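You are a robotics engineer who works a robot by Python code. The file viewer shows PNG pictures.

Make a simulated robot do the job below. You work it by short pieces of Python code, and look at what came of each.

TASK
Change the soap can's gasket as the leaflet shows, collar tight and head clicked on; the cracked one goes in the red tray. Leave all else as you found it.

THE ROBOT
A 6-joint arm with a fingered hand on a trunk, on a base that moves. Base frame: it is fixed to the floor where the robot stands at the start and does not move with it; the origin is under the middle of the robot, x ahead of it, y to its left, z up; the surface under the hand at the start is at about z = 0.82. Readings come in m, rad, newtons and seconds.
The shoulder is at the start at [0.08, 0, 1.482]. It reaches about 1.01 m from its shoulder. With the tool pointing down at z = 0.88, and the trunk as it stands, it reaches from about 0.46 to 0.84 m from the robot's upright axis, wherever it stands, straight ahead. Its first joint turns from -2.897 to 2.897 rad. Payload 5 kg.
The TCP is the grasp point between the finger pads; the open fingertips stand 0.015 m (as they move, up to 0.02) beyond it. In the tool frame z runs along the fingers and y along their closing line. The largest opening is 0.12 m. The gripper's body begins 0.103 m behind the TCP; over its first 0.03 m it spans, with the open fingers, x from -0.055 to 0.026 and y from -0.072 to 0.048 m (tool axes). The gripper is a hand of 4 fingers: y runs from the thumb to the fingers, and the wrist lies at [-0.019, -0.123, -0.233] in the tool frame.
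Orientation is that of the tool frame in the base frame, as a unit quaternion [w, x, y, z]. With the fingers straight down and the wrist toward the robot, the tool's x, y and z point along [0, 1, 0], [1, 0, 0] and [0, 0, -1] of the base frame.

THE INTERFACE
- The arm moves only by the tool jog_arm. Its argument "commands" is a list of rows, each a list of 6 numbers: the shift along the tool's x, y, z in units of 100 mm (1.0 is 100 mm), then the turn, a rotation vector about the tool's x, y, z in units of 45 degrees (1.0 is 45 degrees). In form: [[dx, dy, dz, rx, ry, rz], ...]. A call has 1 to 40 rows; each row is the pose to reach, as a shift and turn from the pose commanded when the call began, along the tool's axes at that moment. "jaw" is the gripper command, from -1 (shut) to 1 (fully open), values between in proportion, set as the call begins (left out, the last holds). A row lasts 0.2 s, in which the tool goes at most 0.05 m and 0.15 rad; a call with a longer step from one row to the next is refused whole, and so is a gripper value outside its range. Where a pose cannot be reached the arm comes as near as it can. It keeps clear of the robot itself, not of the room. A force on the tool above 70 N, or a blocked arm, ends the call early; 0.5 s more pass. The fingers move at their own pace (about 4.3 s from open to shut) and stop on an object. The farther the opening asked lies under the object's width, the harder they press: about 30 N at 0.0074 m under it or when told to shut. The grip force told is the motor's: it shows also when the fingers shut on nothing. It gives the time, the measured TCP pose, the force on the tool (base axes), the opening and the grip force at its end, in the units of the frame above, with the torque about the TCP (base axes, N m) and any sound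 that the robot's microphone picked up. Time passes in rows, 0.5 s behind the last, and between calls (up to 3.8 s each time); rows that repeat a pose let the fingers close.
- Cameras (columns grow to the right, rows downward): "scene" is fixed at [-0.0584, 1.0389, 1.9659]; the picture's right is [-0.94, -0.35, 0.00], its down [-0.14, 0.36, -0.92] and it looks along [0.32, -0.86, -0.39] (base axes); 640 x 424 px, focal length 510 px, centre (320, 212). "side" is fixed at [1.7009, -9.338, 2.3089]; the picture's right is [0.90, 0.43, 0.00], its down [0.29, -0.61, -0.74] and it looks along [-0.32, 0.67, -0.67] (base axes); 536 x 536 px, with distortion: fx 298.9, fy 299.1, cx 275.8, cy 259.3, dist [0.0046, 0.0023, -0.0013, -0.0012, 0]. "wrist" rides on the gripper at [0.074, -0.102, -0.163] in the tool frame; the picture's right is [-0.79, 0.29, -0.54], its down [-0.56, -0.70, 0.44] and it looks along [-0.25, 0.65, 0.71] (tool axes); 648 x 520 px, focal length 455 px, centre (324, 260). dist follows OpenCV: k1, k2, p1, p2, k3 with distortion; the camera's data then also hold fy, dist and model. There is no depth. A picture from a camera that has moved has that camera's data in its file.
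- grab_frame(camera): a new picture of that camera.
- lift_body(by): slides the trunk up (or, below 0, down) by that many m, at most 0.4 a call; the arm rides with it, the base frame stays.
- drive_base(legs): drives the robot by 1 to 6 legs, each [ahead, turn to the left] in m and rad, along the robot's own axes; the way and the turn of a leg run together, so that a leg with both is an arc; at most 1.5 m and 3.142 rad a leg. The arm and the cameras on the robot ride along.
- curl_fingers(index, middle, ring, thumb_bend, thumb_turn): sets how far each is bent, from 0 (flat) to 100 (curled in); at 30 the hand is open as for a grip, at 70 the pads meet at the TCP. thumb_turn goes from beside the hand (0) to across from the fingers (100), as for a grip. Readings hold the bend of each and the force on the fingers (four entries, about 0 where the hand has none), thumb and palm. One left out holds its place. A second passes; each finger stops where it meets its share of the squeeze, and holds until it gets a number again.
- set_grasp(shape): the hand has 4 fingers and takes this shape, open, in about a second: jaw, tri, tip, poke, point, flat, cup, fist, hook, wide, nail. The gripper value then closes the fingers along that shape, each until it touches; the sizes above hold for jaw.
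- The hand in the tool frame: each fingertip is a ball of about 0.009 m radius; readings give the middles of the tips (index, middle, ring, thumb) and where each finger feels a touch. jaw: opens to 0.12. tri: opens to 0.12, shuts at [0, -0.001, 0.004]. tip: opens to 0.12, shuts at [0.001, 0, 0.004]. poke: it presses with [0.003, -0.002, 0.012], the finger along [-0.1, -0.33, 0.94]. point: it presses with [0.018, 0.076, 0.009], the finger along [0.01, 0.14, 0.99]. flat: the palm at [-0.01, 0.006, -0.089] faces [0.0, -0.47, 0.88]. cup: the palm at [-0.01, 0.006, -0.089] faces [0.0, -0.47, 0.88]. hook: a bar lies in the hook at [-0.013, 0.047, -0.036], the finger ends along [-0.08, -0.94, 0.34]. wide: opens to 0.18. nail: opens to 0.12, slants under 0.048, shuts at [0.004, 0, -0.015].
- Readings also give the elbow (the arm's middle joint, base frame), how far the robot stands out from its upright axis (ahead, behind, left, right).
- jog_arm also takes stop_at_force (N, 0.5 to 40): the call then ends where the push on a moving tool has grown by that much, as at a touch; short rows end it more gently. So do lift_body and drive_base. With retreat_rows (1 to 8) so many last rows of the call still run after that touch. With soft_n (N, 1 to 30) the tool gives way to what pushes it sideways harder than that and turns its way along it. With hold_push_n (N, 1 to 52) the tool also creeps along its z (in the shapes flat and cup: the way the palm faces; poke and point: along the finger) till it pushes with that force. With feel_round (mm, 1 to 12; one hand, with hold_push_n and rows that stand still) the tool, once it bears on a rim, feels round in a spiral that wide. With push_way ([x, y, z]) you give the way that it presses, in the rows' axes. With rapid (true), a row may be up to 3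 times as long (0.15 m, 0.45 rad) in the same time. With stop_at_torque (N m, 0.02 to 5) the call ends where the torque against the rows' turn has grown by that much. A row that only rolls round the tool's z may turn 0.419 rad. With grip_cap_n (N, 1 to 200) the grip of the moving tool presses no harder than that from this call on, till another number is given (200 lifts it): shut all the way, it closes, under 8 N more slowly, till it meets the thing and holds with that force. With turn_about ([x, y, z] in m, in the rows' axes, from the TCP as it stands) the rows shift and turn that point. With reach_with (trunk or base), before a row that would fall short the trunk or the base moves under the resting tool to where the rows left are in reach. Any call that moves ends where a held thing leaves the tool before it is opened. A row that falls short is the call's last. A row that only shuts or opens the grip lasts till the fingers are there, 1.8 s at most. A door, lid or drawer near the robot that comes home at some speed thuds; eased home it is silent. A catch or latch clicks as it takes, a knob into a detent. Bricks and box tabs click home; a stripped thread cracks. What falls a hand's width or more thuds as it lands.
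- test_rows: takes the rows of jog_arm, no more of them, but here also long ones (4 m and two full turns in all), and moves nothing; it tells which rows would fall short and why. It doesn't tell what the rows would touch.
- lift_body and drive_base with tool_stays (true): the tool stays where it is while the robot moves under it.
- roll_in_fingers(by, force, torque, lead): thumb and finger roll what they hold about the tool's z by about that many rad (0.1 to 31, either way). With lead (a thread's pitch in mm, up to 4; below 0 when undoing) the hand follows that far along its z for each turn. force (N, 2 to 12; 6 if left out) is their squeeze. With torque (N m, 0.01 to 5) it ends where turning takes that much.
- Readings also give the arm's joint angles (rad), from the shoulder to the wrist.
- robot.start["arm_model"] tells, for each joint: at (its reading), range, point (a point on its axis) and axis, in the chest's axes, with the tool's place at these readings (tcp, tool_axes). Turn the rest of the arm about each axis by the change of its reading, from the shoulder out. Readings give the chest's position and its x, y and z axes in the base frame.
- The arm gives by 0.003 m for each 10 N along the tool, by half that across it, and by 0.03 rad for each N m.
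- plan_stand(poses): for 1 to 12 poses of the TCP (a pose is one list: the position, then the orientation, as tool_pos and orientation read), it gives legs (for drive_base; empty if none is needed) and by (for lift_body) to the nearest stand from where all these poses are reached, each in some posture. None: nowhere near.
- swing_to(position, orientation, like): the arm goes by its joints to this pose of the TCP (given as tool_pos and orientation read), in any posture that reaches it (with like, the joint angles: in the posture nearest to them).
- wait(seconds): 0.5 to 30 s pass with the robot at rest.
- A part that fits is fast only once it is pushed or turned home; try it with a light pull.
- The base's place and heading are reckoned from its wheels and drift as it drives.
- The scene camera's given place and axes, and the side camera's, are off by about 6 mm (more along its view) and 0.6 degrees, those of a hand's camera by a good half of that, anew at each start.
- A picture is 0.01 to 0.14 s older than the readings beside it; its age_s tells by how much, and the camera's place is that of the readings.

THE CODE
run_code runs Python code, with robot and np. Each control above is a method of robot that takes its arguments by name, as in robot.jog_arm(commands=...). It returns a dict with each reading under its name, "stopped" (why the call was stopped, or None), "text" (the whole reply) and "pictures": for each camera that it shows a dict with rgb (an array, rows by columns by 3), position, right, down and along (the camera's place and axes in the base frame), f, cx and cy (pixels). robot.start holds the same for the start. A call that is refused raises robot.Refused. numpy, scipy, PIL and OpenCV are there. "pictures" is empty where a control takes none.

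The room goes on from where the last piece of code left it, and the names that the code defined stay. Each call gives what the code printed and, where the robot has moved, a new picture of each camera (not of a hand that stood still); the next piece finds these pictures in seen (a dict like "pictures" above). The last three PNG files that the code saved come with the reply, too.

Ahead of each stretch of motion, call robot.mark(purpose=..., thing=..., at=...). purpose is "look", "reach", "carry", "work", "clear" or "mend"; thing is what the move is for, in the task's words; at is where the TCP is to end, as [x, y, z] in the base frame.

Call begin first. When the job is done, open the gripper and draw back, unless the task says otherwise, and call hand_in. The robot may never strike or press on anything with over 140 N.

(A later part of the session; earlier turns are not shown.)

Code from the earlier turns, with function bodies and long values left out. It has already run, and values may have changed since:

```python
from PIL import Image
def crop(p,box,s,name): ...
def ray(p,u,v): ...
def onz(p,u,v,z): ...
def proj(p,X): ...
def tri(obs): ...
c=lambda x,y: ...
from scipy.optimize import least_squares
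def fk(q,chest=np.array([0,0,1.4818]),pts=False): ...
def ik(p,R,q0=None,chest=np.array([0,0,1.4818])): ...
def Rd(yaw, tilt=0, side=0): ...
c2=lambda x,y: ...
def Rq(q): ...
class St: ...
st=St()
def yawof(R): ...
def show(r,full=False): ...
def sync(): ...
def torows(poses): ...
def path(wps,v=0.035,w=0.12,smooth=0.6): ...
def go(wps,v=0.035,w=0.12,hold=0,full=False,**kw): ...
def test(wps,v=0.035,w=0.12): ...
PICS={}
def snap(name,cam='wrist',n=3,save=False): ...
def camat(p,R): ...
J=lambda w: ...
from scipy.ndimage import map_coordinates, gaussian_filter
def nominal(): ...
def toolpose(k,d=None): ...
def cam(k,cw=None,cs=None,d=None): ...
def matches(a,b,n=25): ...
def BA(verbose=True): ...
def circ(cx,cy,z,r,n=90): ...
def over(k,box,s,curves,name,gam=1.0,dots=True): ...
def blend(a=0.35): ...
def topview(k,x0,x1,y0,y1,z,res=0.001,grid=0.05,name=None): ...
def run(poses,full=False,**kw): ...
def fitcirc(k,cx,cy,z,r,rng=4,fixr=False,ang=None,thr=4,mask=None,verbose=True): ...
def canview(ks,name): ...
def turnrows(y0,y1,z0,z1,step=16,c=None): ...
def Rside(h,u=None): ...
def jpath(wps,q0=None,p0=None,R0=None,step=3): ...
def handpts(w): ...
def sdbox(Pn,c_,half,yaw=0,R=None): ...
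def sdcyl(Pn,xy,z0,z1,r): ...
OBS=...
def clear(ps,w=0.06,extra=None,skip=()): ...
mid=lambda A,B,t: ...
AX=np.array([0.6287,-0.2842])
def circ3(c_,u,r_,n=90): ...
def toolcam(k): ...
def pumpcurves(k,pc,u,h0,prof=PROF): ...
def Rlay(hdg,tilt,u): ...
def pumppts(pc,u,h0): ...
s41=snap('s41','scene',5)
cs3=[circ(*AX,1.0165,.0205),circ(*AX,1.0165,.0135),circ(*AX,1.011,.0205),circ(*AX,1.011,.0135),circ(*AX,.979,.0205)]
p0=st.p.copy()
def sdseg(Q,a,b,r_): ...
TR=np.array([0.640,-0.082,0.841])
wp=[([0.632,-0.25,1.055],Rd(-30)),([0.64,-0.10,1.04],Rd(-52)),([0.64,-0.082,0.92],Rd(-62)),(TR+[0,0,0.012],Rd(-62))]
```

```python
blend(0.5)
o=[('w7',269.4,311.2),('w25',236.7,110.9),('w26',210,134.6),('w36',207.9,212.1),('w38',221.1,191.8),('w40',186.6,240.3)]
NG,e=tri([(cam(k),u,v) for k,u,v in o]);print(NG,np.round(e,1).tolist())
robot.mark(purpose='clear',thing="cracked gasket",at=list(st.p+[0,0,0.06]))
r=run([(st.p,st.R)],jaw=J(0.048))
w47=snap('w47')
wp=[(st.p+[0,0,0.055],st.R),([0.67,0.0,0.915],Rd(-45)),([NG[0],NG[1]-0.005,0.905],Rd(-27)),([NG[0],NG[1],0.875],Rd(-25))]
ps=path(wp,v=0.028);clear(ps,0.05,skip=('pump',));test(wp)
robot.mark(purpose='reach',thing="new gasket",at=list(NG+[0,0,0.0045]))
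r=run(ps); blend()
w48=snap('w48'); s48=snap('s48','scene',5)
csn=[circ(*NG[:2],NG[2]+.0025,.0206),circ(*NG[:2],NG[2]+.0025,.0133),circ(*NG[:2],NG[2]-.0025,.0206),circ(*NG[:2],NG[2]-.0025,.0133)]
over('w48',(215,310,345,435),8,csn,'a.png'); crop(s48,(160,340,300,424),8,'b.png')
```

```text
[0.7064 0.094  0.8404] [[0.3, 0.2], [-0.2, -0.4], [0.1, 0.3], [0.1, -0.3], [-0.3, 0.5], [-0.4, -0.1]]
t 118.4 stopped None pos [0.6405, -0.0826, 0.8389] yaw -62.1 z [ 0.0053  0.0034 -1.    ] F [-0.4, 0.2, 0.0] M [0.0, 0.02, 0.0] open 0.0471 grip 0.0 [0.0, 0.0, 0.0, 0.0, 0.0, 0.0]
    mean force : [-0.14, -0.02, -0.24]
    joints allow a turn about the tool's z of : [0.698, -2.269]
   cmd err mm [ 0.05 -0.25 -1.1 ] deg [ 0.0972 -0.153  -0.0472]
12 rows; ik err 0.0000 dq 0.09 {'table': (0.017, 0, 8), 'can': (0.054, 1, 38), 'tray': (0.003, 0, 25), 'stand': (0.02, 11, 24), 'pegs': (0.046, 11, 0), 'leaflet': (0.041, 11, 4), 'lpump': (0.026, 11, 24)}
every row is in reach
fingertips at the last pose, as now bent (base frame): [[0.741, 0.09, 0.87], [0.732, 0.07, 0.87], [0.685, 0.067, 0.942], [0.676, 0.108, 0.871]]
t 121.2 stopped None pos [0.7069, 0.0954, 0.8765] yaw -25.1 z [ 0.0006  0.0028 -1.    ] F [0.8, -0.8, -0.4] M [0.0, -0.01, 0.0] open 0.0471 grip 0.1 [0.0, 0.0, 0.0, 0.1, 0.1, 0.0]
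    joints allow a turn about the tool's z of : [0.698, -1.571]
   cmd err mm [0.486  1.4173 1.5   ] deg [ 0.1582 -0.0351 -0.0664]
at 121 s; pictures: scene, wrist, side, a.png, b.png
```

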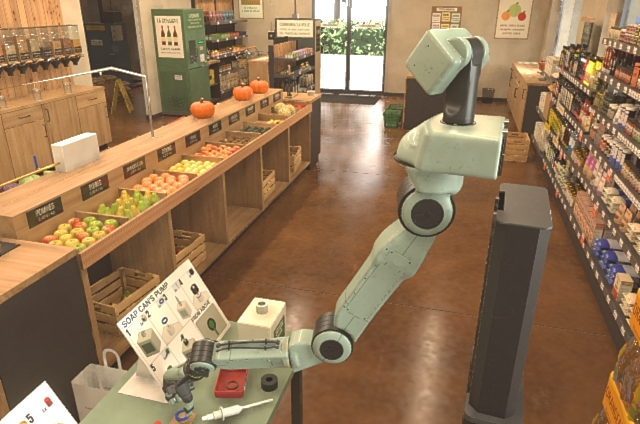

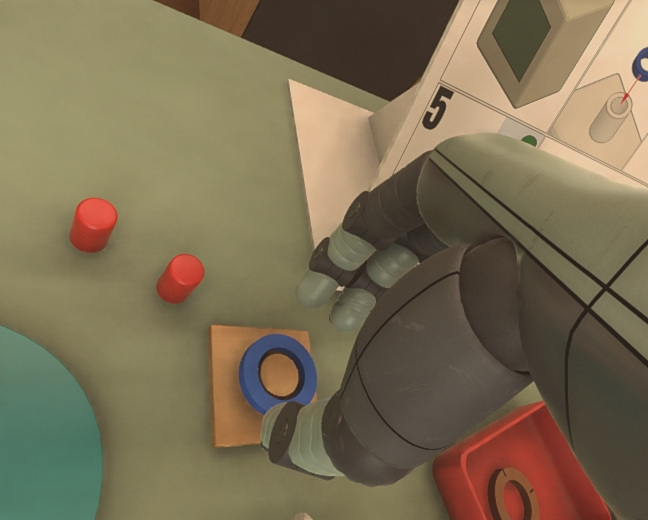

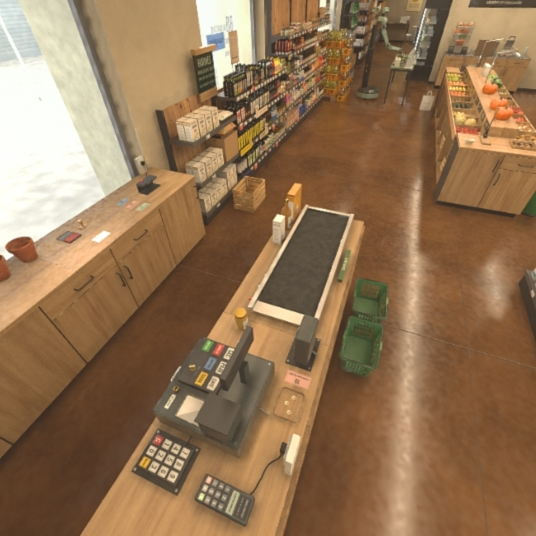

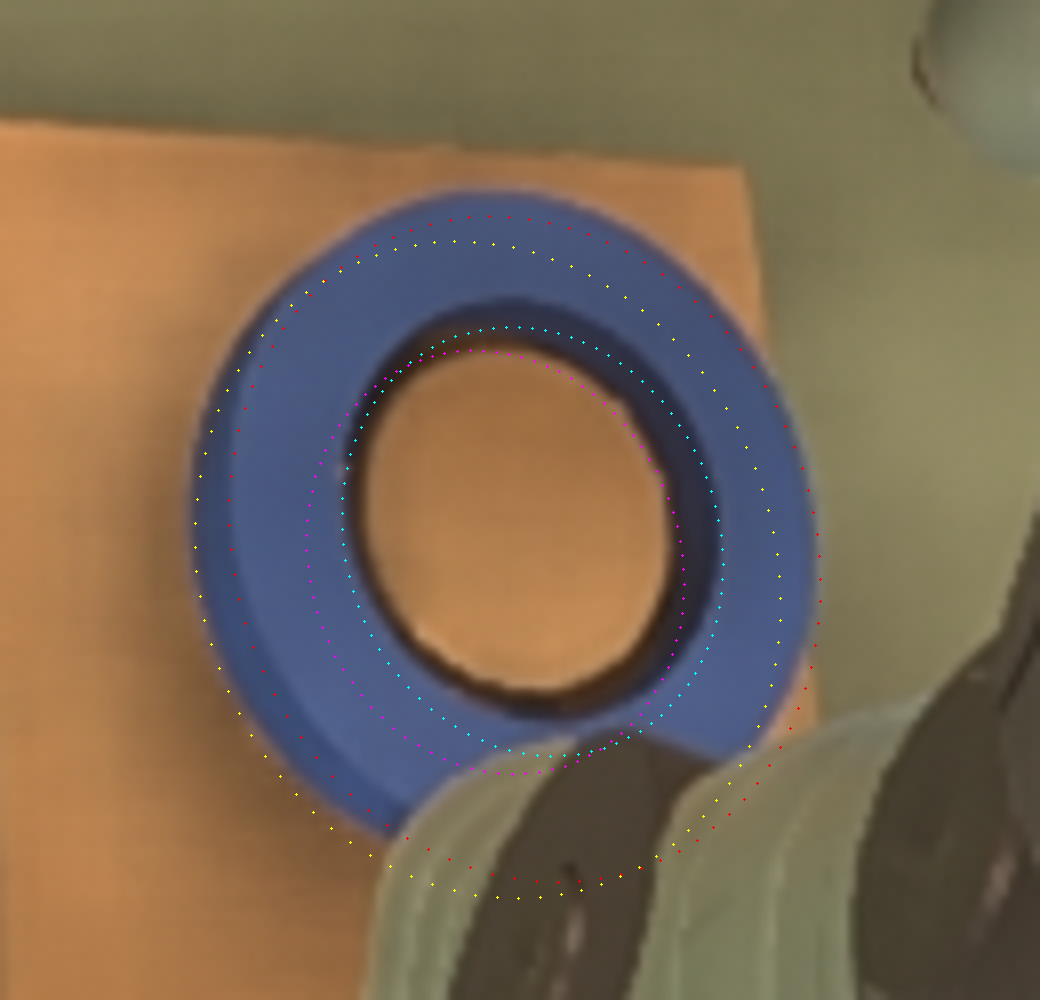

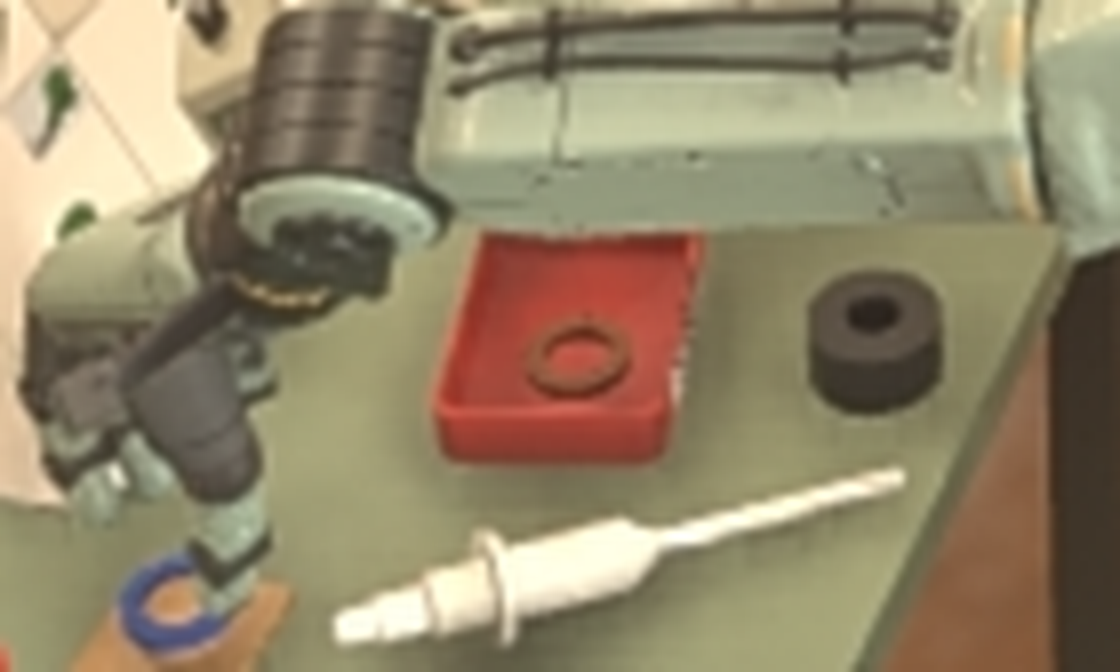

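```python
def bluesil(k,c0):
    C=cam(k);im=PICS[k]['rgb'].astype(float);b=gaussian_filter(im[...,2]-im[...,0],0.5)
    uv=proj(C,circ(*c0,.0206,120));cen=proj(C,c0);pts=[]
    lum=gaussian_filter(im[...,0],0.5)
    for q in uv:
        n=(q-cen)/np.linalg.norm(q-cen);ts=np.arange(-5,8,.1);pp=q+ts[:,None]*n
        v=map_coordinates(b,[pp[:,1]-.5,pp[:,0]-.5],order=1)
        j=np.where((v[:-1]>0)&(v[1:]<=0))[0]
        if len(j):
            g=np.gradient(map_coordinates(lum,[pp[:,1]-.5,pp[:,0]-.5],order=1));g=gaussian_filter(g,4);a=max(j[-1]-15,0);jj=a+g[a:j[-1]+20].argmax();pts.append(pp[jj])
    return np.array(pts)
def silres(C,pts,c_,th=.005,r_=.0206):
    E=np.array([[onz(C,*q,c_[2]+dz)[:2] for dz in (-th/2,0,th/2)] for q in pts])
    return (np.linalg.norm(E-c_[:2],axis=2).min(1)-r_)/0.0003
o=[]
for k in ('w7','w25','w26','w36','w38','w40','w48'):
    pts=bluesil(k,NG);C=cam(k)
    s=least_squares(lambda x:silres(C,pts,np.r_[x[:2],0.839],r_=x[2]),[*NG[:2],.0206],loss='cauchy',x_scale=.001)
    print(k,s.x,(abs(s.fun)<1.5).sum(),len(pts));o.append((C,*proj(C,[*s.x[:2],.839])))
print(tri(o))
```

```text
w7 [0.7067 0.0943 0.0207] 103 120
w25 [0.7071 0.0941 0.0207] 101 120
w26 [0.7066 0.095  0.0207] 92 120
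w36 [0.7066 0.0938 0.0206] 118 120
w38 [0.7072 0.0929 0.0207] 120 120
w40 [0.7068 0.0927 0.0208] 120 120
w48 [0.7086 0.0935 0.0208] 94 97
(array([0.7067, 0.0938, 0.8397]), [array([0.6665, 0.115 ]), array([-0.0181, -0.2799]), array([0.3265, 0.4222]), array([ 0.4622, -0.8443]), array([-0.9534, -0.0788]), array([-1.3877, -0.5903]), array([0.2594, 3.2306])])
at 121 s; pictures: none, as the robot has not moved
```

```python
NG=np.array([0.7072,0.0937,0.8395])
r=go([([NG[0],NG[1],0.8438],Rd(-25))],v=0.012,jaw=J(0.051))
w49=snap('w49'); fitcirc('w49',*NG[:2],0.842,.0207,ang=[(250,40)],fixr=True); fitcirc('w42',*AX,1.0165,.0207,ang=[(250,40)],fixr=True)
Image.fromarray(np.hstack([PICS[k]['rgb'][270:430,225:385] for k in ('w42','w49')])).resize((1440,720),Image.BICUBIC).save('b.png')
```

```text
t 122.6 stopped None pos [0.7079, 0.094, 0.8448] yaw -25.1 z [-0.0011  0.0017 -1.    ] F [0.5, -0.7, 0.4] M [-0.01, 0.02, 0.0] open 0.0495 grip 0.0 [0.0, 0.1, 0.0, 0.0, 0.1, 0.1]
    joints allow a turn about the tool's z of : [0.524, -1.396]
   cmd err mm [0.7 0.3 1. ] deg [ 0.0966  0.0615 -0.0664]
w49 c [0.7086 0.0941] r 0.0207 inl 39 43 px [312.4 355.6]
w42 c [ 0.6285 -0.2839] r 0.0207 inl 39 44 px [312.5 358. ]
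at 123 s; pictures: scene, wrist, side, b.png
```

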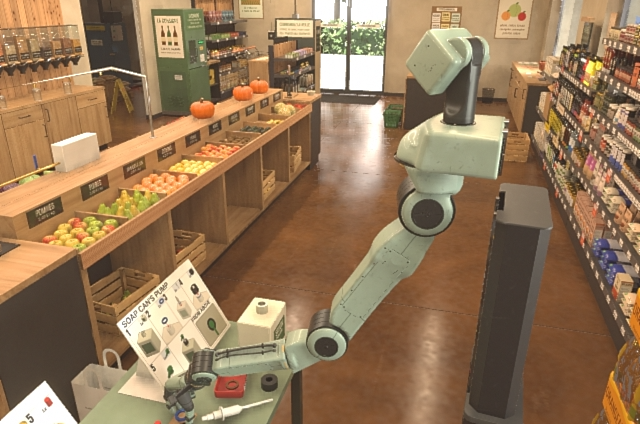

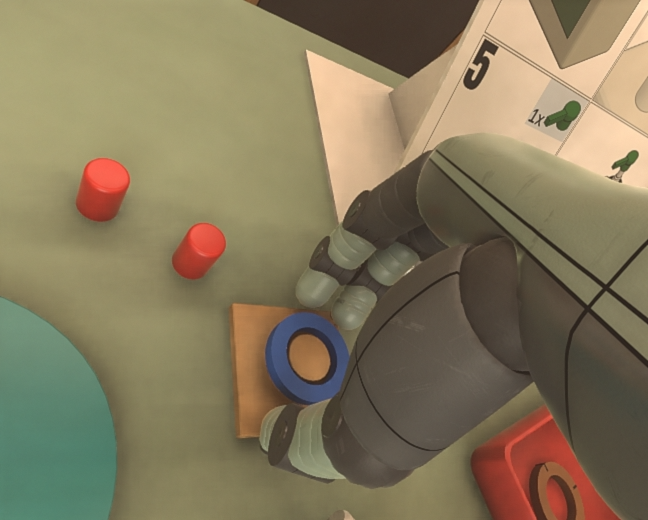

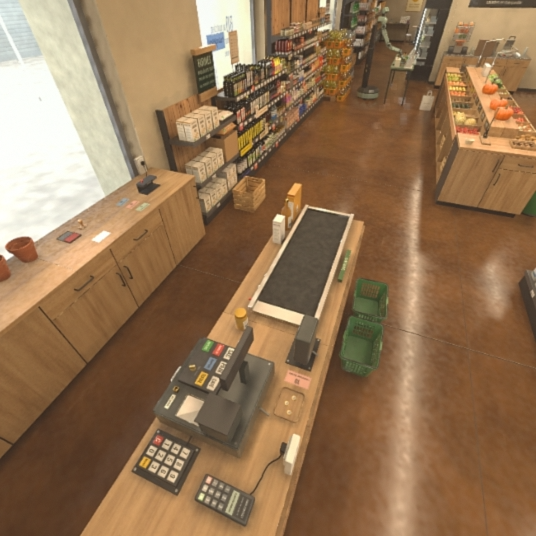

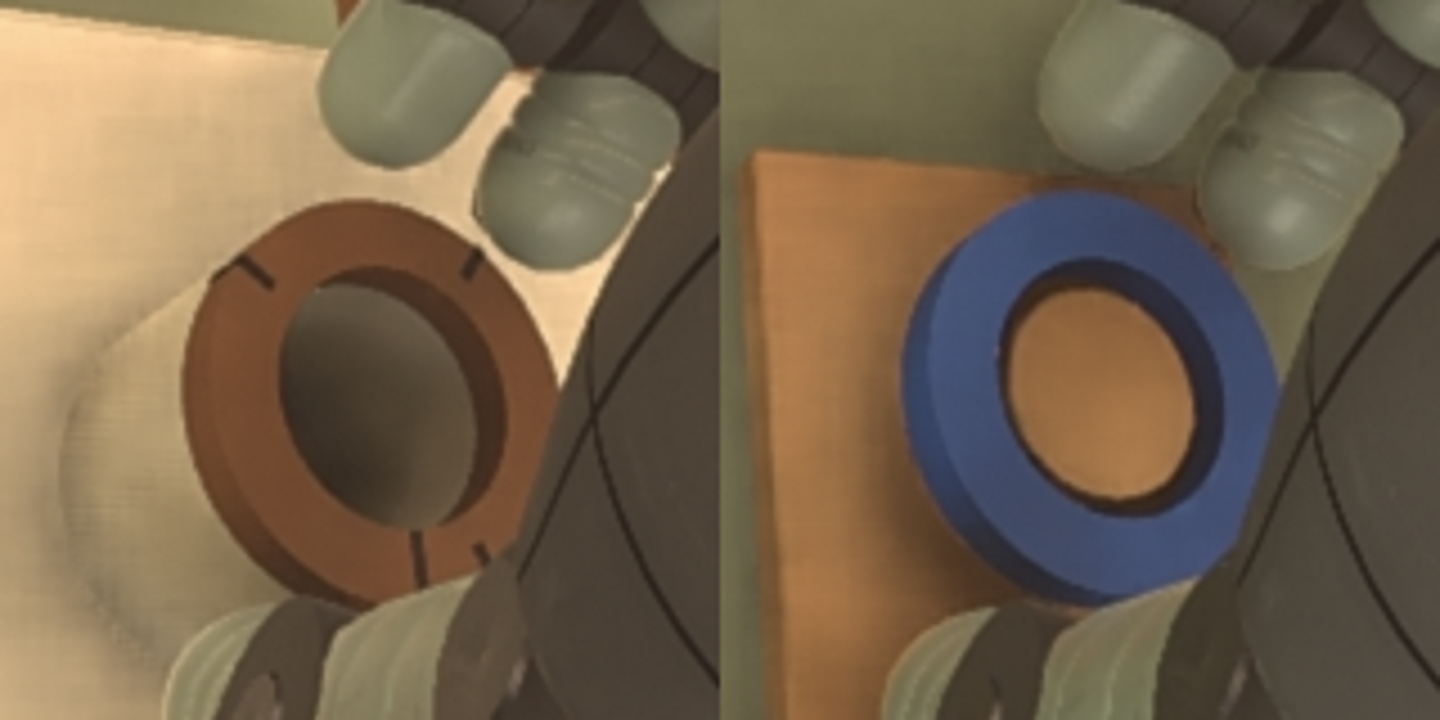

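```python
blend(0.4)
r=run([(st.p,st.R)]*2,jaw=-1,grip_cap_n=8)
w50=snap('w50')
robot.mark(purpose='carry',thing="new gasket",at=[*AX,1.0185])
p0=st.p.copy()
r=run([(p0+[0,0,dz],st.R) for dz in (.002,.005,.010,.015,.02)],stop_at_force=6)
w51=snap('w51')
Image.fromarray(np.hstack([PICS[k]['rgb'][270:430,225:385] for k in ('w44','w50','w51')])).resize((1680,560),Image.BICUBIC).save('b.png')
wp=[([0.69,0.07,0.98],Rd(-25)),([0.655,-0.08,1.065],Rd(-25)),([0.631,-0.26,1.07],Rd(-25)),([*AX,1.045],Rd(-25))]
ps=path(wp,v=0.032);clear(ps,0.04,skip=('pump',));test(wp)
```

```text
t 124.3 stopped None pos [0.7076, 0.094, 0.8447] yaw -25.1 z [ 0.0006  0.0028 -1.    ] F [-0.3, -0.2, 0.4] M [0.01, -0.02, -0.01] open 0.0329 grip 6.5 [4.3, 1.7, 0.1, 0.0, 6.2, 0.0]
    mean force : [0.21, -0.06, 0.56]
    touch : [[0.01, 0.0166, 0.0047], [-0.0089, 0.0179, 0.0048], None, [-0.0009, -0.0222, 0.0037]]
    joints allow a turn about the tool's z of : [0.524, -1.396]
   cmd err mm [0.12 0.18 0.5 ] deg [ 0.1195 -0.0597 -0.0399]
t 125.8 stopped None pos [0.7066, 0.0934, 0.8648] yaw -25.1 z [ 0.0006  0.0028 -1.    ] F [-1.1, 0.7, -0.6] M [-0.01, 0.0, 0.03] open 0.0308 grip 7.9 [6.3, 2.7, 0.0, 0.1, 8.7, 0.0]
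    touch : [[0.0089, 0.0168, 0.0049], [-0.0103, 0.018, 0.0052], None, [-0.001, -0.0222, 0.0046]]
    joints allow a turn about the tool's z of : [0.698, -1.571]
   cmd err mm [-0.88 -0.42  0.6 ] deg [ 0.1195 -0.0597 -0.0399]
18 rows; ik err 0.0000 dq 0.13 {'table': (0.043, 0, 8), 'can': (0.051, 17, 0), 'neck': (0.013, 17, 24), 'stand': (0.021, 0, 24), 'pegs': (0.049, 0, 0), 'leaflet': (0.046, 0, 4), 'lpump': (0.028, 0, 24)}
every row is in reach
fingertips at the last pose, as now bent (base frame): [[0.655, -0.285, 1.04], [0.646, -0.306, 1.04], [0.61, -0.312, 1.123], [0.602, -0.273, 1.041]]
at 126 s; pictures: scene, wrist, side, b.png
```

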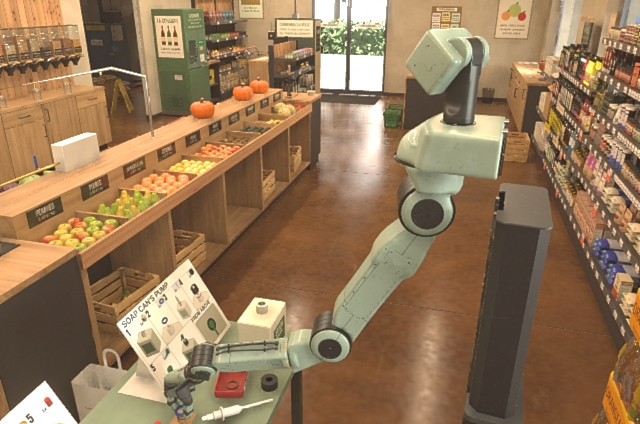

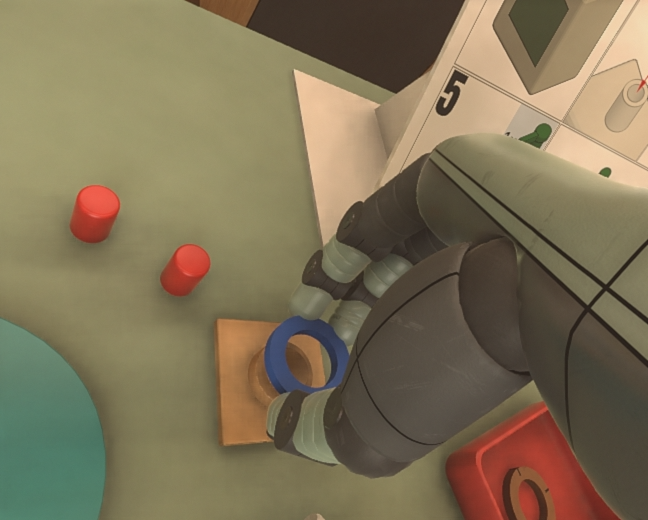

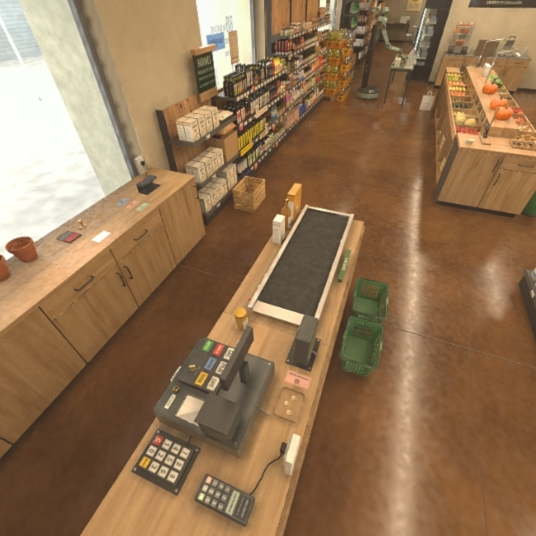

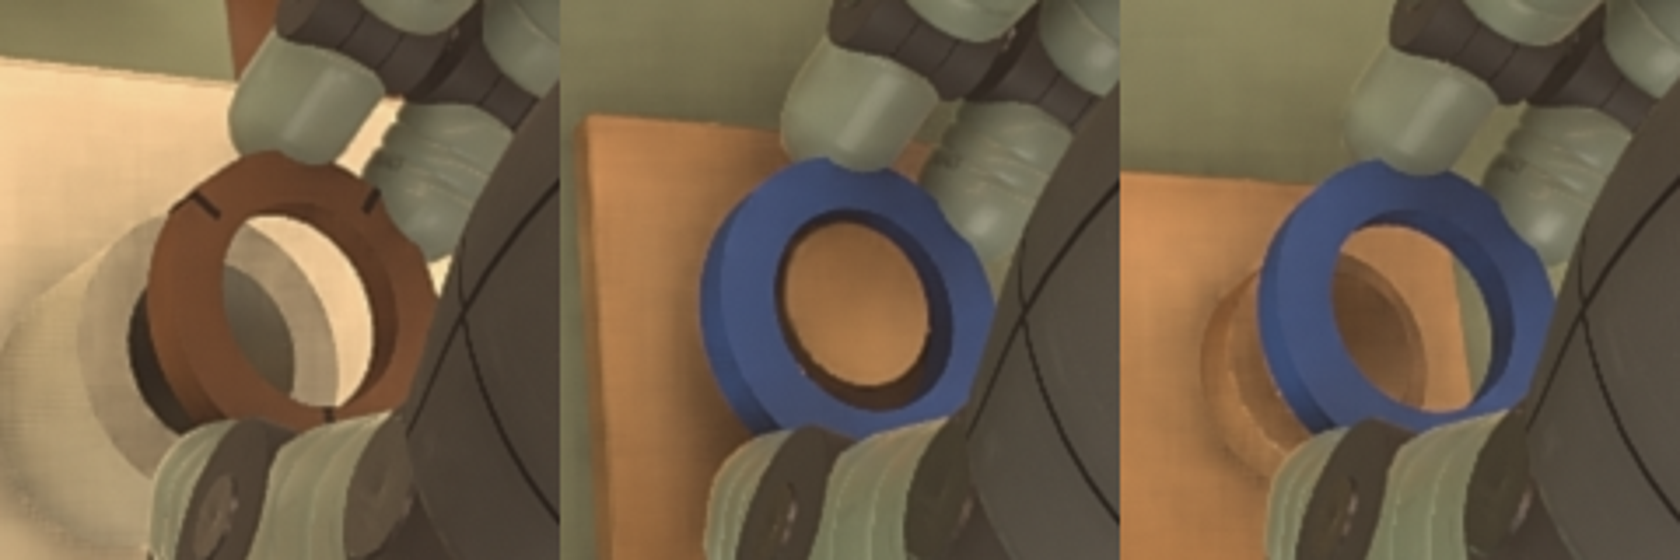

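```python
r=run(ps); blend()
w52=snap('w52'); s52=snap('s52','scene',5)
pp,R=toolpose('w52')
for dz in (0.0015,0.0025):
    x,uv=fitcirc('w52',*(pp+R@[0,-0.001,dz])[:2],pp[2]-dz,.0133,ang=[(70,230)],fixr=True); print('  inner in tool',R.T@(np.r_[x[:2],pp[2]-dz]-pp))
    x,uv=fitcirc('w52',*(pp+R@[0,-0.001,dz])[:2],pp[2]-dz-.005,.0207,ang=[(120,225)],fixr=True); print('  outer bottom in tool',R.T@(np.r_[x[:2],pp[2]-dz]-pp))
    x,uv=fitcirc('w52',*(pp+R@[0,-0.001,dz])[:2],pp[2]-dz-.005,.0133,ang=[(260,40)],fixr=True); print('  inner bottom in tool',R.T@(np.r_[x[:2],pp[2]-dz]-pp))
fitcirc('w52',*AX,1.0115,.0205,ang=[(120,270)],thr=2,fixr=True); fitcirc('w52',*AX,1.0115,.0133,ang=[(120,210),(-60,30)],thr=2)
g=pp+R@[0,-0.001,0.002]
over('w52',(220,300,360,435),8,[circ(*g,.0207),circ(*g,.0133),circ(*(g-[0,0,.005]),.0207),circ(*AX,1.0115,.0205),circ(*AX,1.0115,.0133)],'a.png')
```

```text
t 129.8 stopped None pos [0.6293, -0.2863, 1.0443] yaw -24.9 z [ 0.0005 -0.0044 -1.    ] F [0.2, 0.0, 0.4] M [-0.02, 0.0, 0.0] open 0.0314 grip 7.9 [6.8, 2.7, 0.1, 0.1, 8.9, 0.1]
    touch : [[0.0106, 0.0171, 0.0047], [-0.0089, 0.0176, 0.005], None, [-0.0012, -0.0227, 0.0038]]
    joints allow a turn about the tool's z of : [2.269, -1.92]
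   cmd err mm [ 0.6 -2.1 -0.7] deg [-0.2548 -0.0265  0.0918]
w52 c [ 0.6287 -0.2845] r 0.0133 inl 50 50 px [312.  358.2]
  inner in tool [ 0.0007 -0.0008  0.0015]
w52 c [ 0.628  -0.2842] r 0.0207 inl 27 29 px [305.8 362.8]
  outer bottom in tool [ 0.0007 -0.0015  0.0015]
w52 c [ 0.6283 -0.2843] r 0.0133 inl 44 45 px [305.9 362.1]
  inner bottom in tool [ 0.0007 -0.0012  0.0015]
w52 c [ 0.629  -0.2851] r 0.0133 inl 51 51 px [311.8 358.3]
  inner in tool [ 0.0003 -0.0003  0.0025]
w52 c [ 0.6284 -0.2847] r 0.0207 inl 29 30 px [305.5 362.6]
  outer bottom in tool [ 0.0004 -0.0009  0.0025]
w52 c [ 0.6287 -0.285 ] r 0.0133 inl 45 45 px [306. 362.]
  inner bottom in tool [ 0.0003 -0.0005  0.0025]
w52 c [ 0.6284 -0.2831] r 0.0205 inl 36 44 px [276.  377.1]
w52 c [ 0.6284 -0.283 ] r 0.0131 inl 49 50 px [276.  377.1]
at 130 s; pictures: scene, wrist, side, a.png
```

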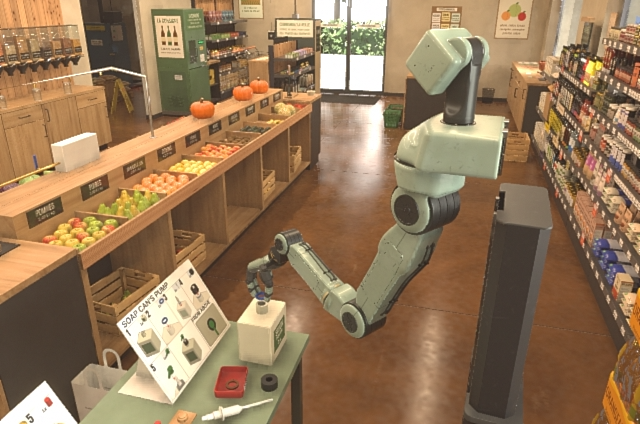

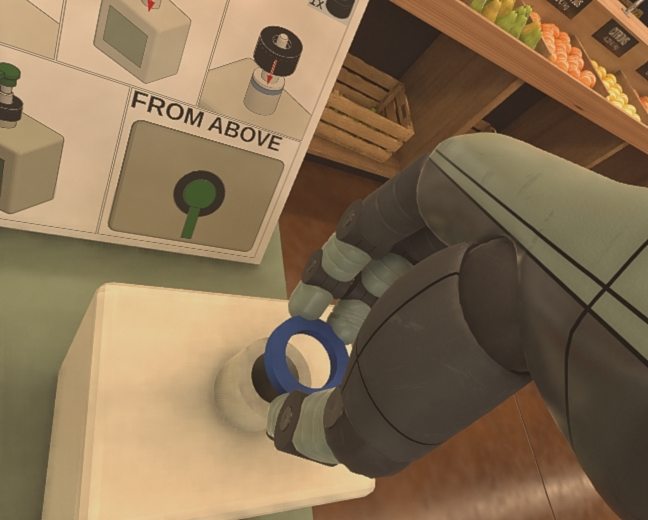

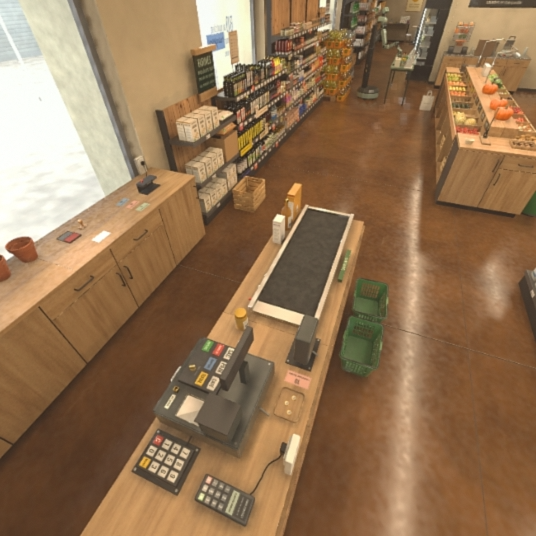

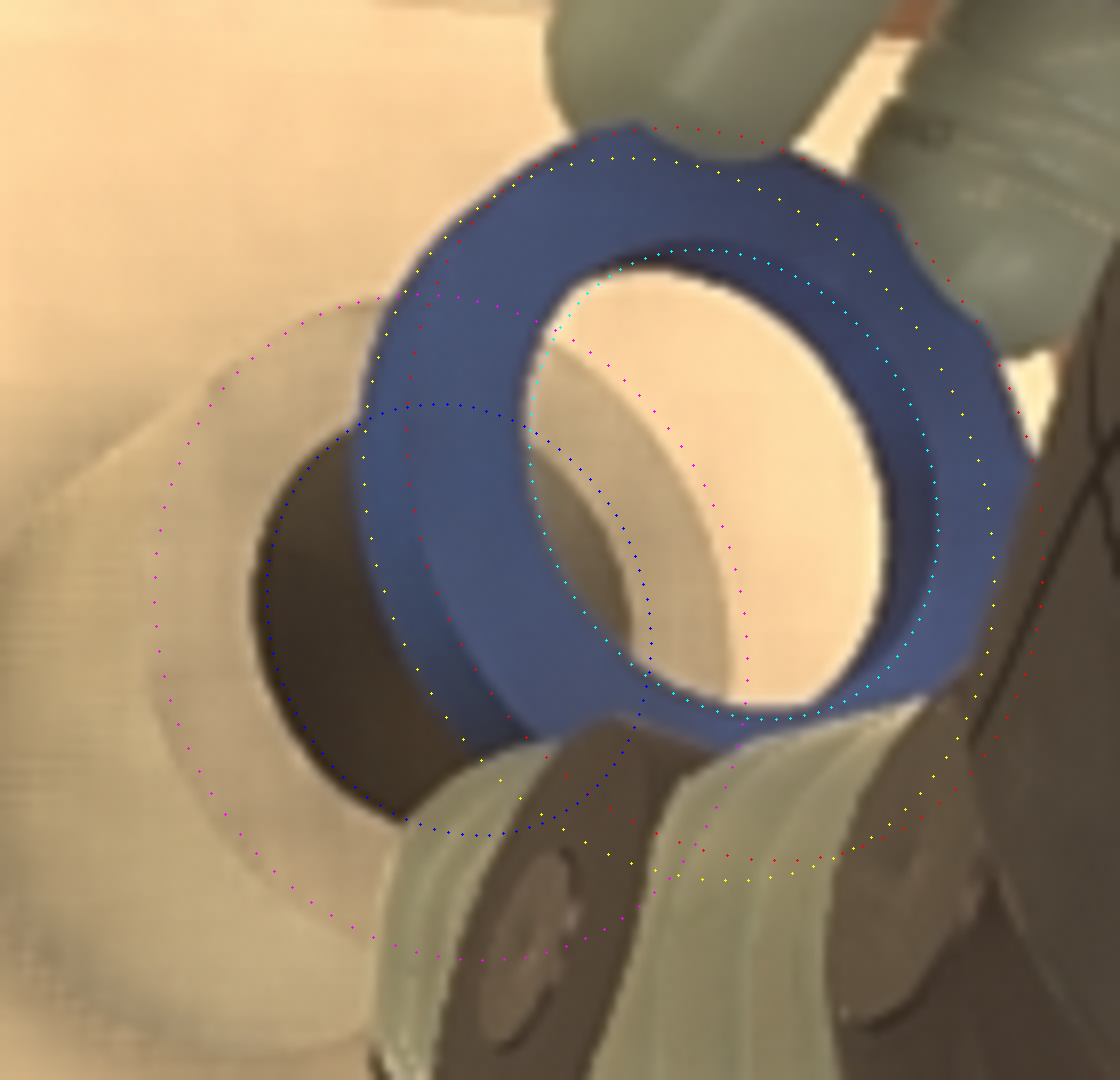

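```python
tx=st.p[:2]+[-0.0002,0.0016]
r=go([([*tx,1.0235],st.R)],v=0.008)
w53=snap('w53')
def gaskneck(k,dz=0.002):
    pp,R=toolpose(k)
    a,_=fitcirc(k,*(pp+R@[0.0005,-0.0007,dz])[:2],pp[2]-dz,.0133,ang=[(70,230)],fixr=True)
    b,_=fitcirc(k,*AX,1.0115,.0132,ang=[(-70,40)],thr=2,fixr=True,rng=3)
    print('neck - gasket mm',(b[:2]-a[:2])*1000)
    g=np.r_[a[:2],pp[2]-dz]
    over(k,(230,300,360,425),8,[circ(*g,.0207),circ(*g,.0133),circ(*(g-[0,0,.005]),.0207),circ(*b[:2],1.0115,.0205),circ(*b[:2],1.0115,.0132)],'a.png');return b[:2]-a[:2]
dd=gaskneck('w53')
```

```text
t 131.0 stopped None pos [0.6298, -0.2836, 1.0247] yaw -24.9 z [ 0.0015 -0.0061 -1.    ] F [-0.3, -1.2, -1.0] M [0.01, -0.02, 0.02] open 0.0314 grip 7.6 [6.9, 2.7, 0.0, 0.1, 8.8, 0.0]
    touch : [[0.0098, 0.0174, 0.0047], [-0.0091, 0.0169, 0.0049], None, [-0.0007, -0.0222, 0.0037]]
    joints allow a turn about the tool's z of : [2.269, -1.745]
   cmd err mm [ 1.09  -0.265  1.2  ] deg [-0.2623 -0.0788  0.0597]
w53 c [ 0.629  -0.2829] r 0.0133 inl 51 51 px [312.2 358.1]
w53 c [ 0.6288 -0.2831] r 0.0132 inl 27 27 px [300.7 365.1]
neck - gasket mm [-0.122  -0.2322]
at 131 s; pictures: scene, wrist, side, a.png
```

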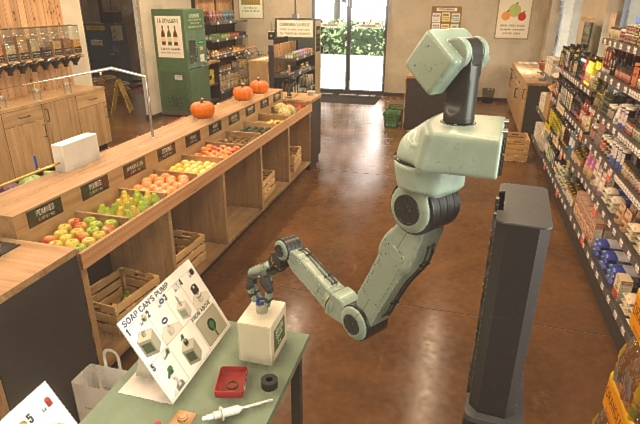

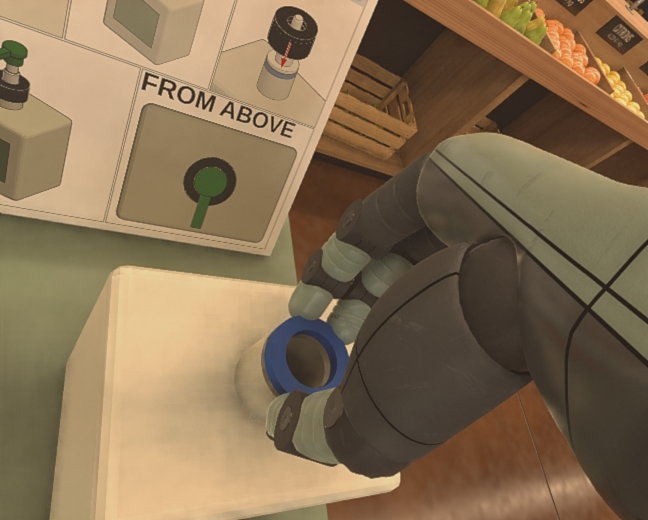

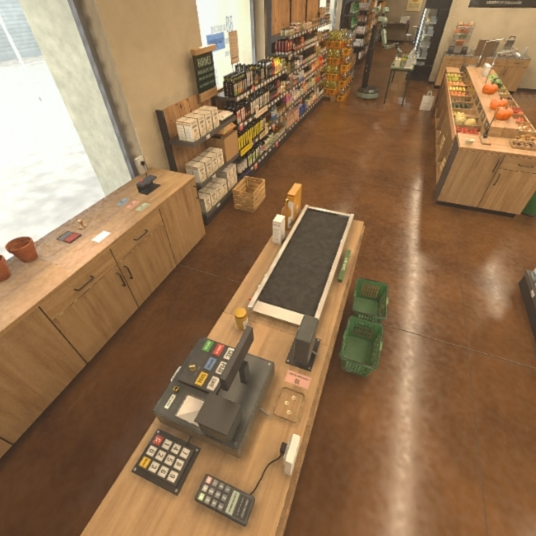

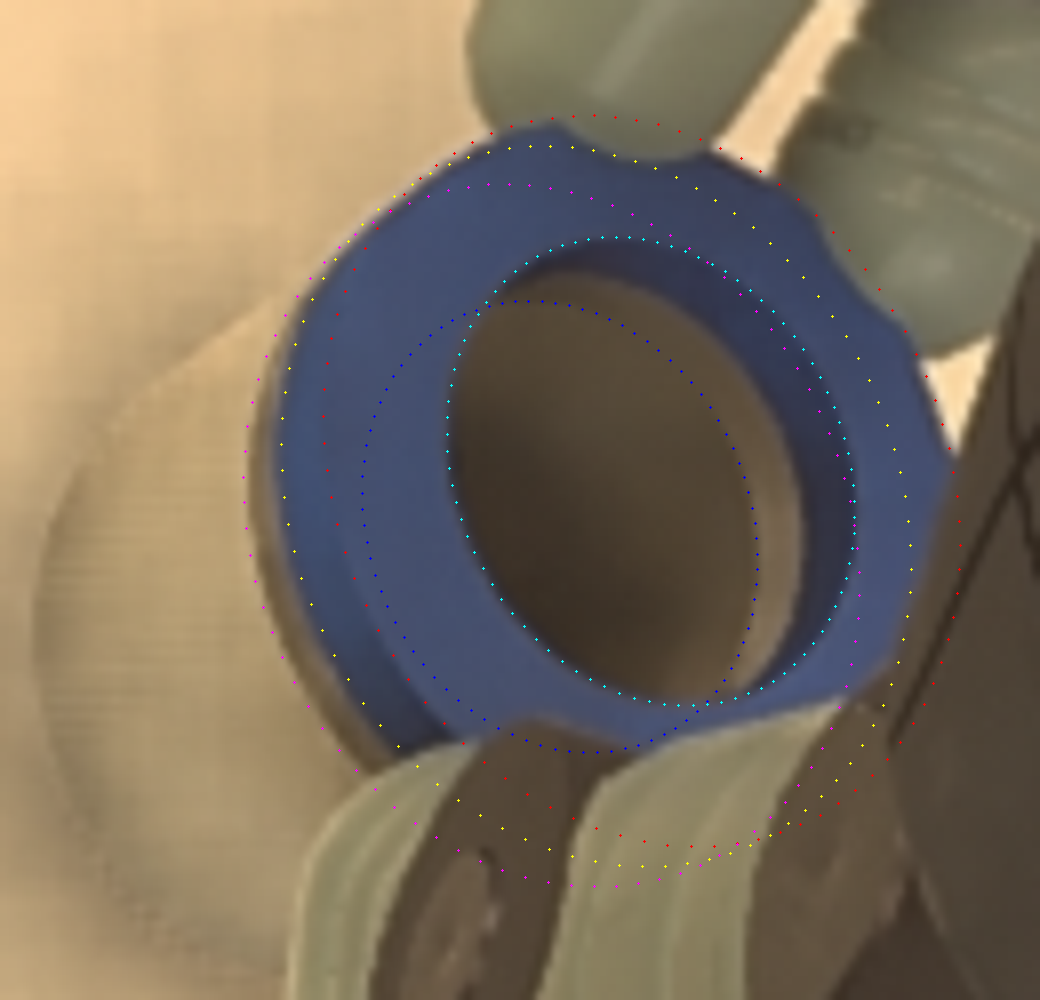

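```python
p0=st.p.copy()
r=run([(p0-[0,0,dz],st.R) for dz in (.0015,.003,.004,.005,.0058,.0065)],stop_at_force=2.5)
w54=snap('w54')
Image.fromarray(np.hstack([PICS[k]['rgb'][290:430,225:365] for k in ('w42','w54')])).resize((1540,770),Image.BICUBIC).save('b.png')
```

```text
t 132.7 stopped None pos [0.6296, -0.2836, 1.019] yaw -25.0 z [ 0.0032 -0.0051 -1.    ] F [0.7, 0.1, 1.8] M [-0.02, -0.04, -0.03] open 0.0314 grip 7.8 [8.1, 2.2, 0.0, 0.0, 8.3, 0.0]
    touch : [[0.0097, 0.0171, 0.0048], [-0.009, 0.0171, 0.0055], None, [-0.0013, -0.0219, 0.0038]]
    joints allow a turn about the tool's z of : [2.269, -1.745]
   cmd err mm [ 0.89  -0.265  2.   ] deg [-0.2008 -0.1756 -0.0369]
at 133 s; pictures: scene, wrist, side, b.png
```

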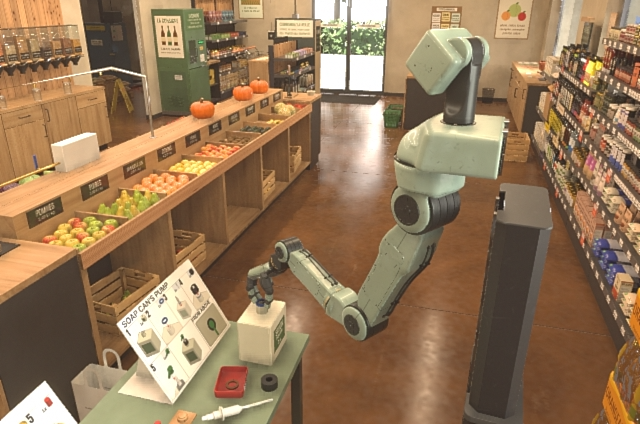

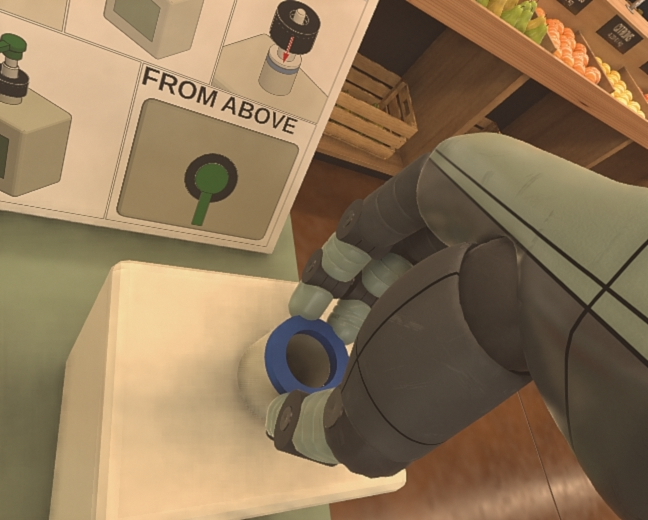

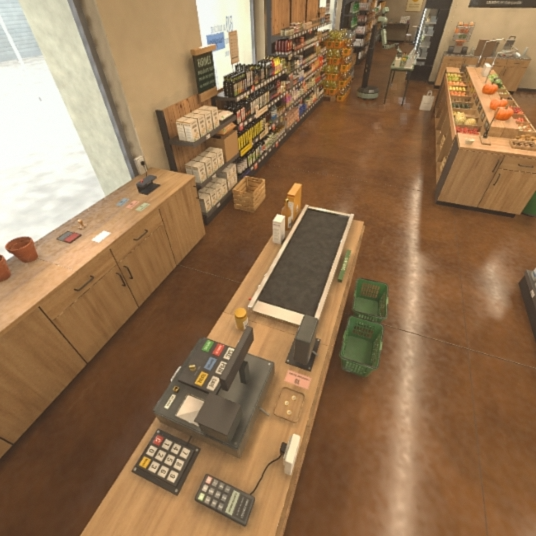

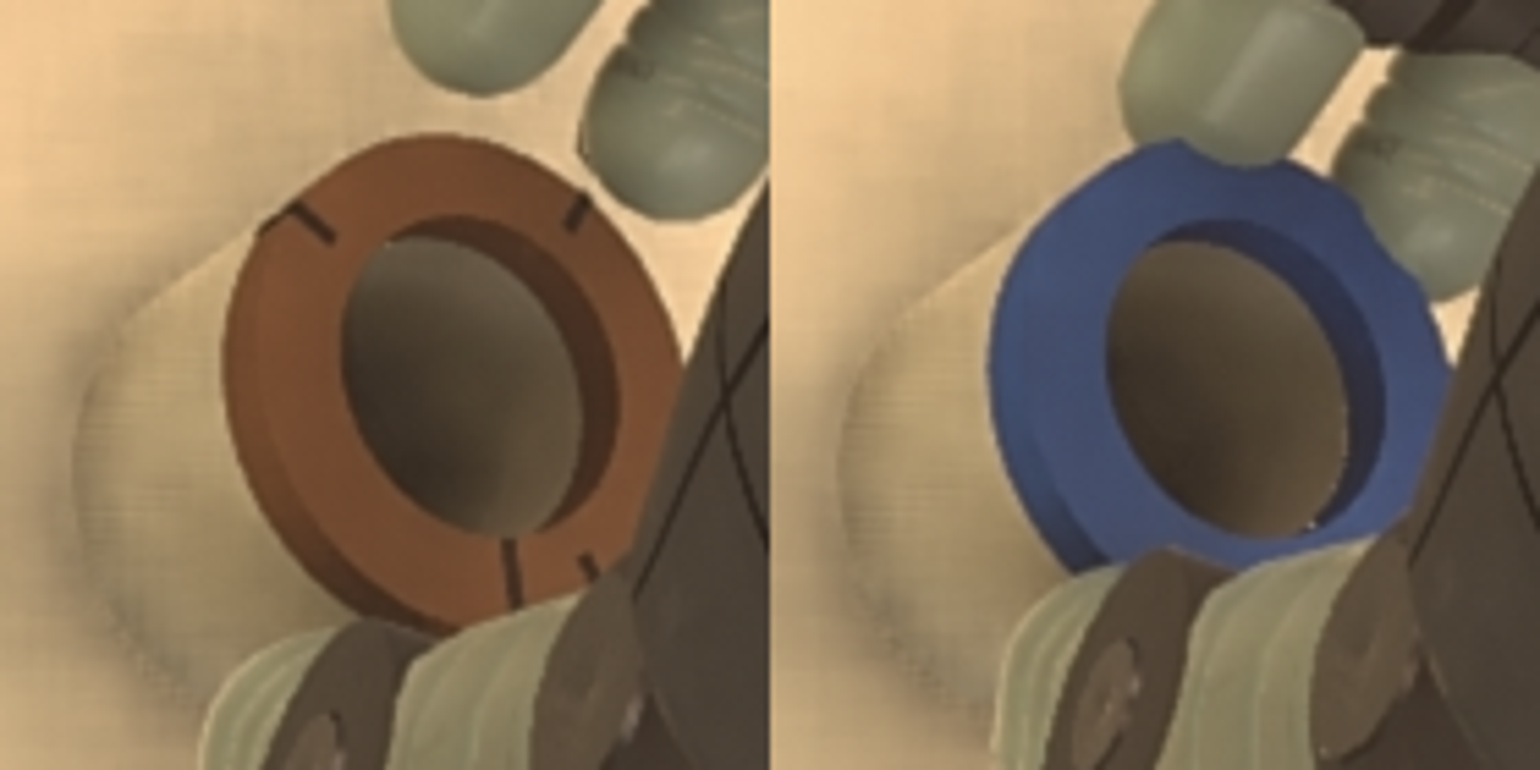

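```python
robot.mark(purpose='clear',thing="new gasket",at=[*AX,1.06])
r=run([(st.p,st.R)],jaw=J(0.054)); blend(0.5)
w55=snap('w55')
Image.fromarray(np.hstack([PICS[k]['rgb'][290:430,225:365] for k in ('w42','w55')])).resize((1540,770),Image.BICUBIC).save('b.png')
fitcirc('w54',*AX,1.0165,.0133,ang=[(70,230)],fixr=True);fitcirc('w55',*AX,1.0165,.0133,ang=[(70,230)],fixr=True)
s55=snap('s55','scene',5)
print('pump moved px',(np.abs(s55['rgb'].astype(int)-s41['rgb'])[395:424,198:280].max(2)>30).sum())
```

```text
t 134.3 stopped None pos [0.6291, -0.2846, 1.0187] yaw -25.0 z [ 0.0022 -0.0034 -1.    ] F [-0.3, -0.1, 0.0] M [0.0, -0.02, 0.02] open 0.0541 grip 0.0 [0.1, 0.0, 0.0, 0.0, 0.0, 0.0]
    mean force : [0.18, -0.15, 0.63]
    joints allow a turn about the tool's z of : [2.269, -1.745]
   cmd err mm [ 0.39  -1.265  1.7  ] deg [-0.1042 -0.114  -0.0369]
w54 c [ 0.6287 -0.2825] r 0.0133 inl 51 51 px [312.4 358. ]
w55 c [ 0.629  -0.2836] r 0.0133 inl 50 50 px [312.3 357.5]
pump moved px 0
at 134 s; pictures: scene, wrist, side, b.png
```

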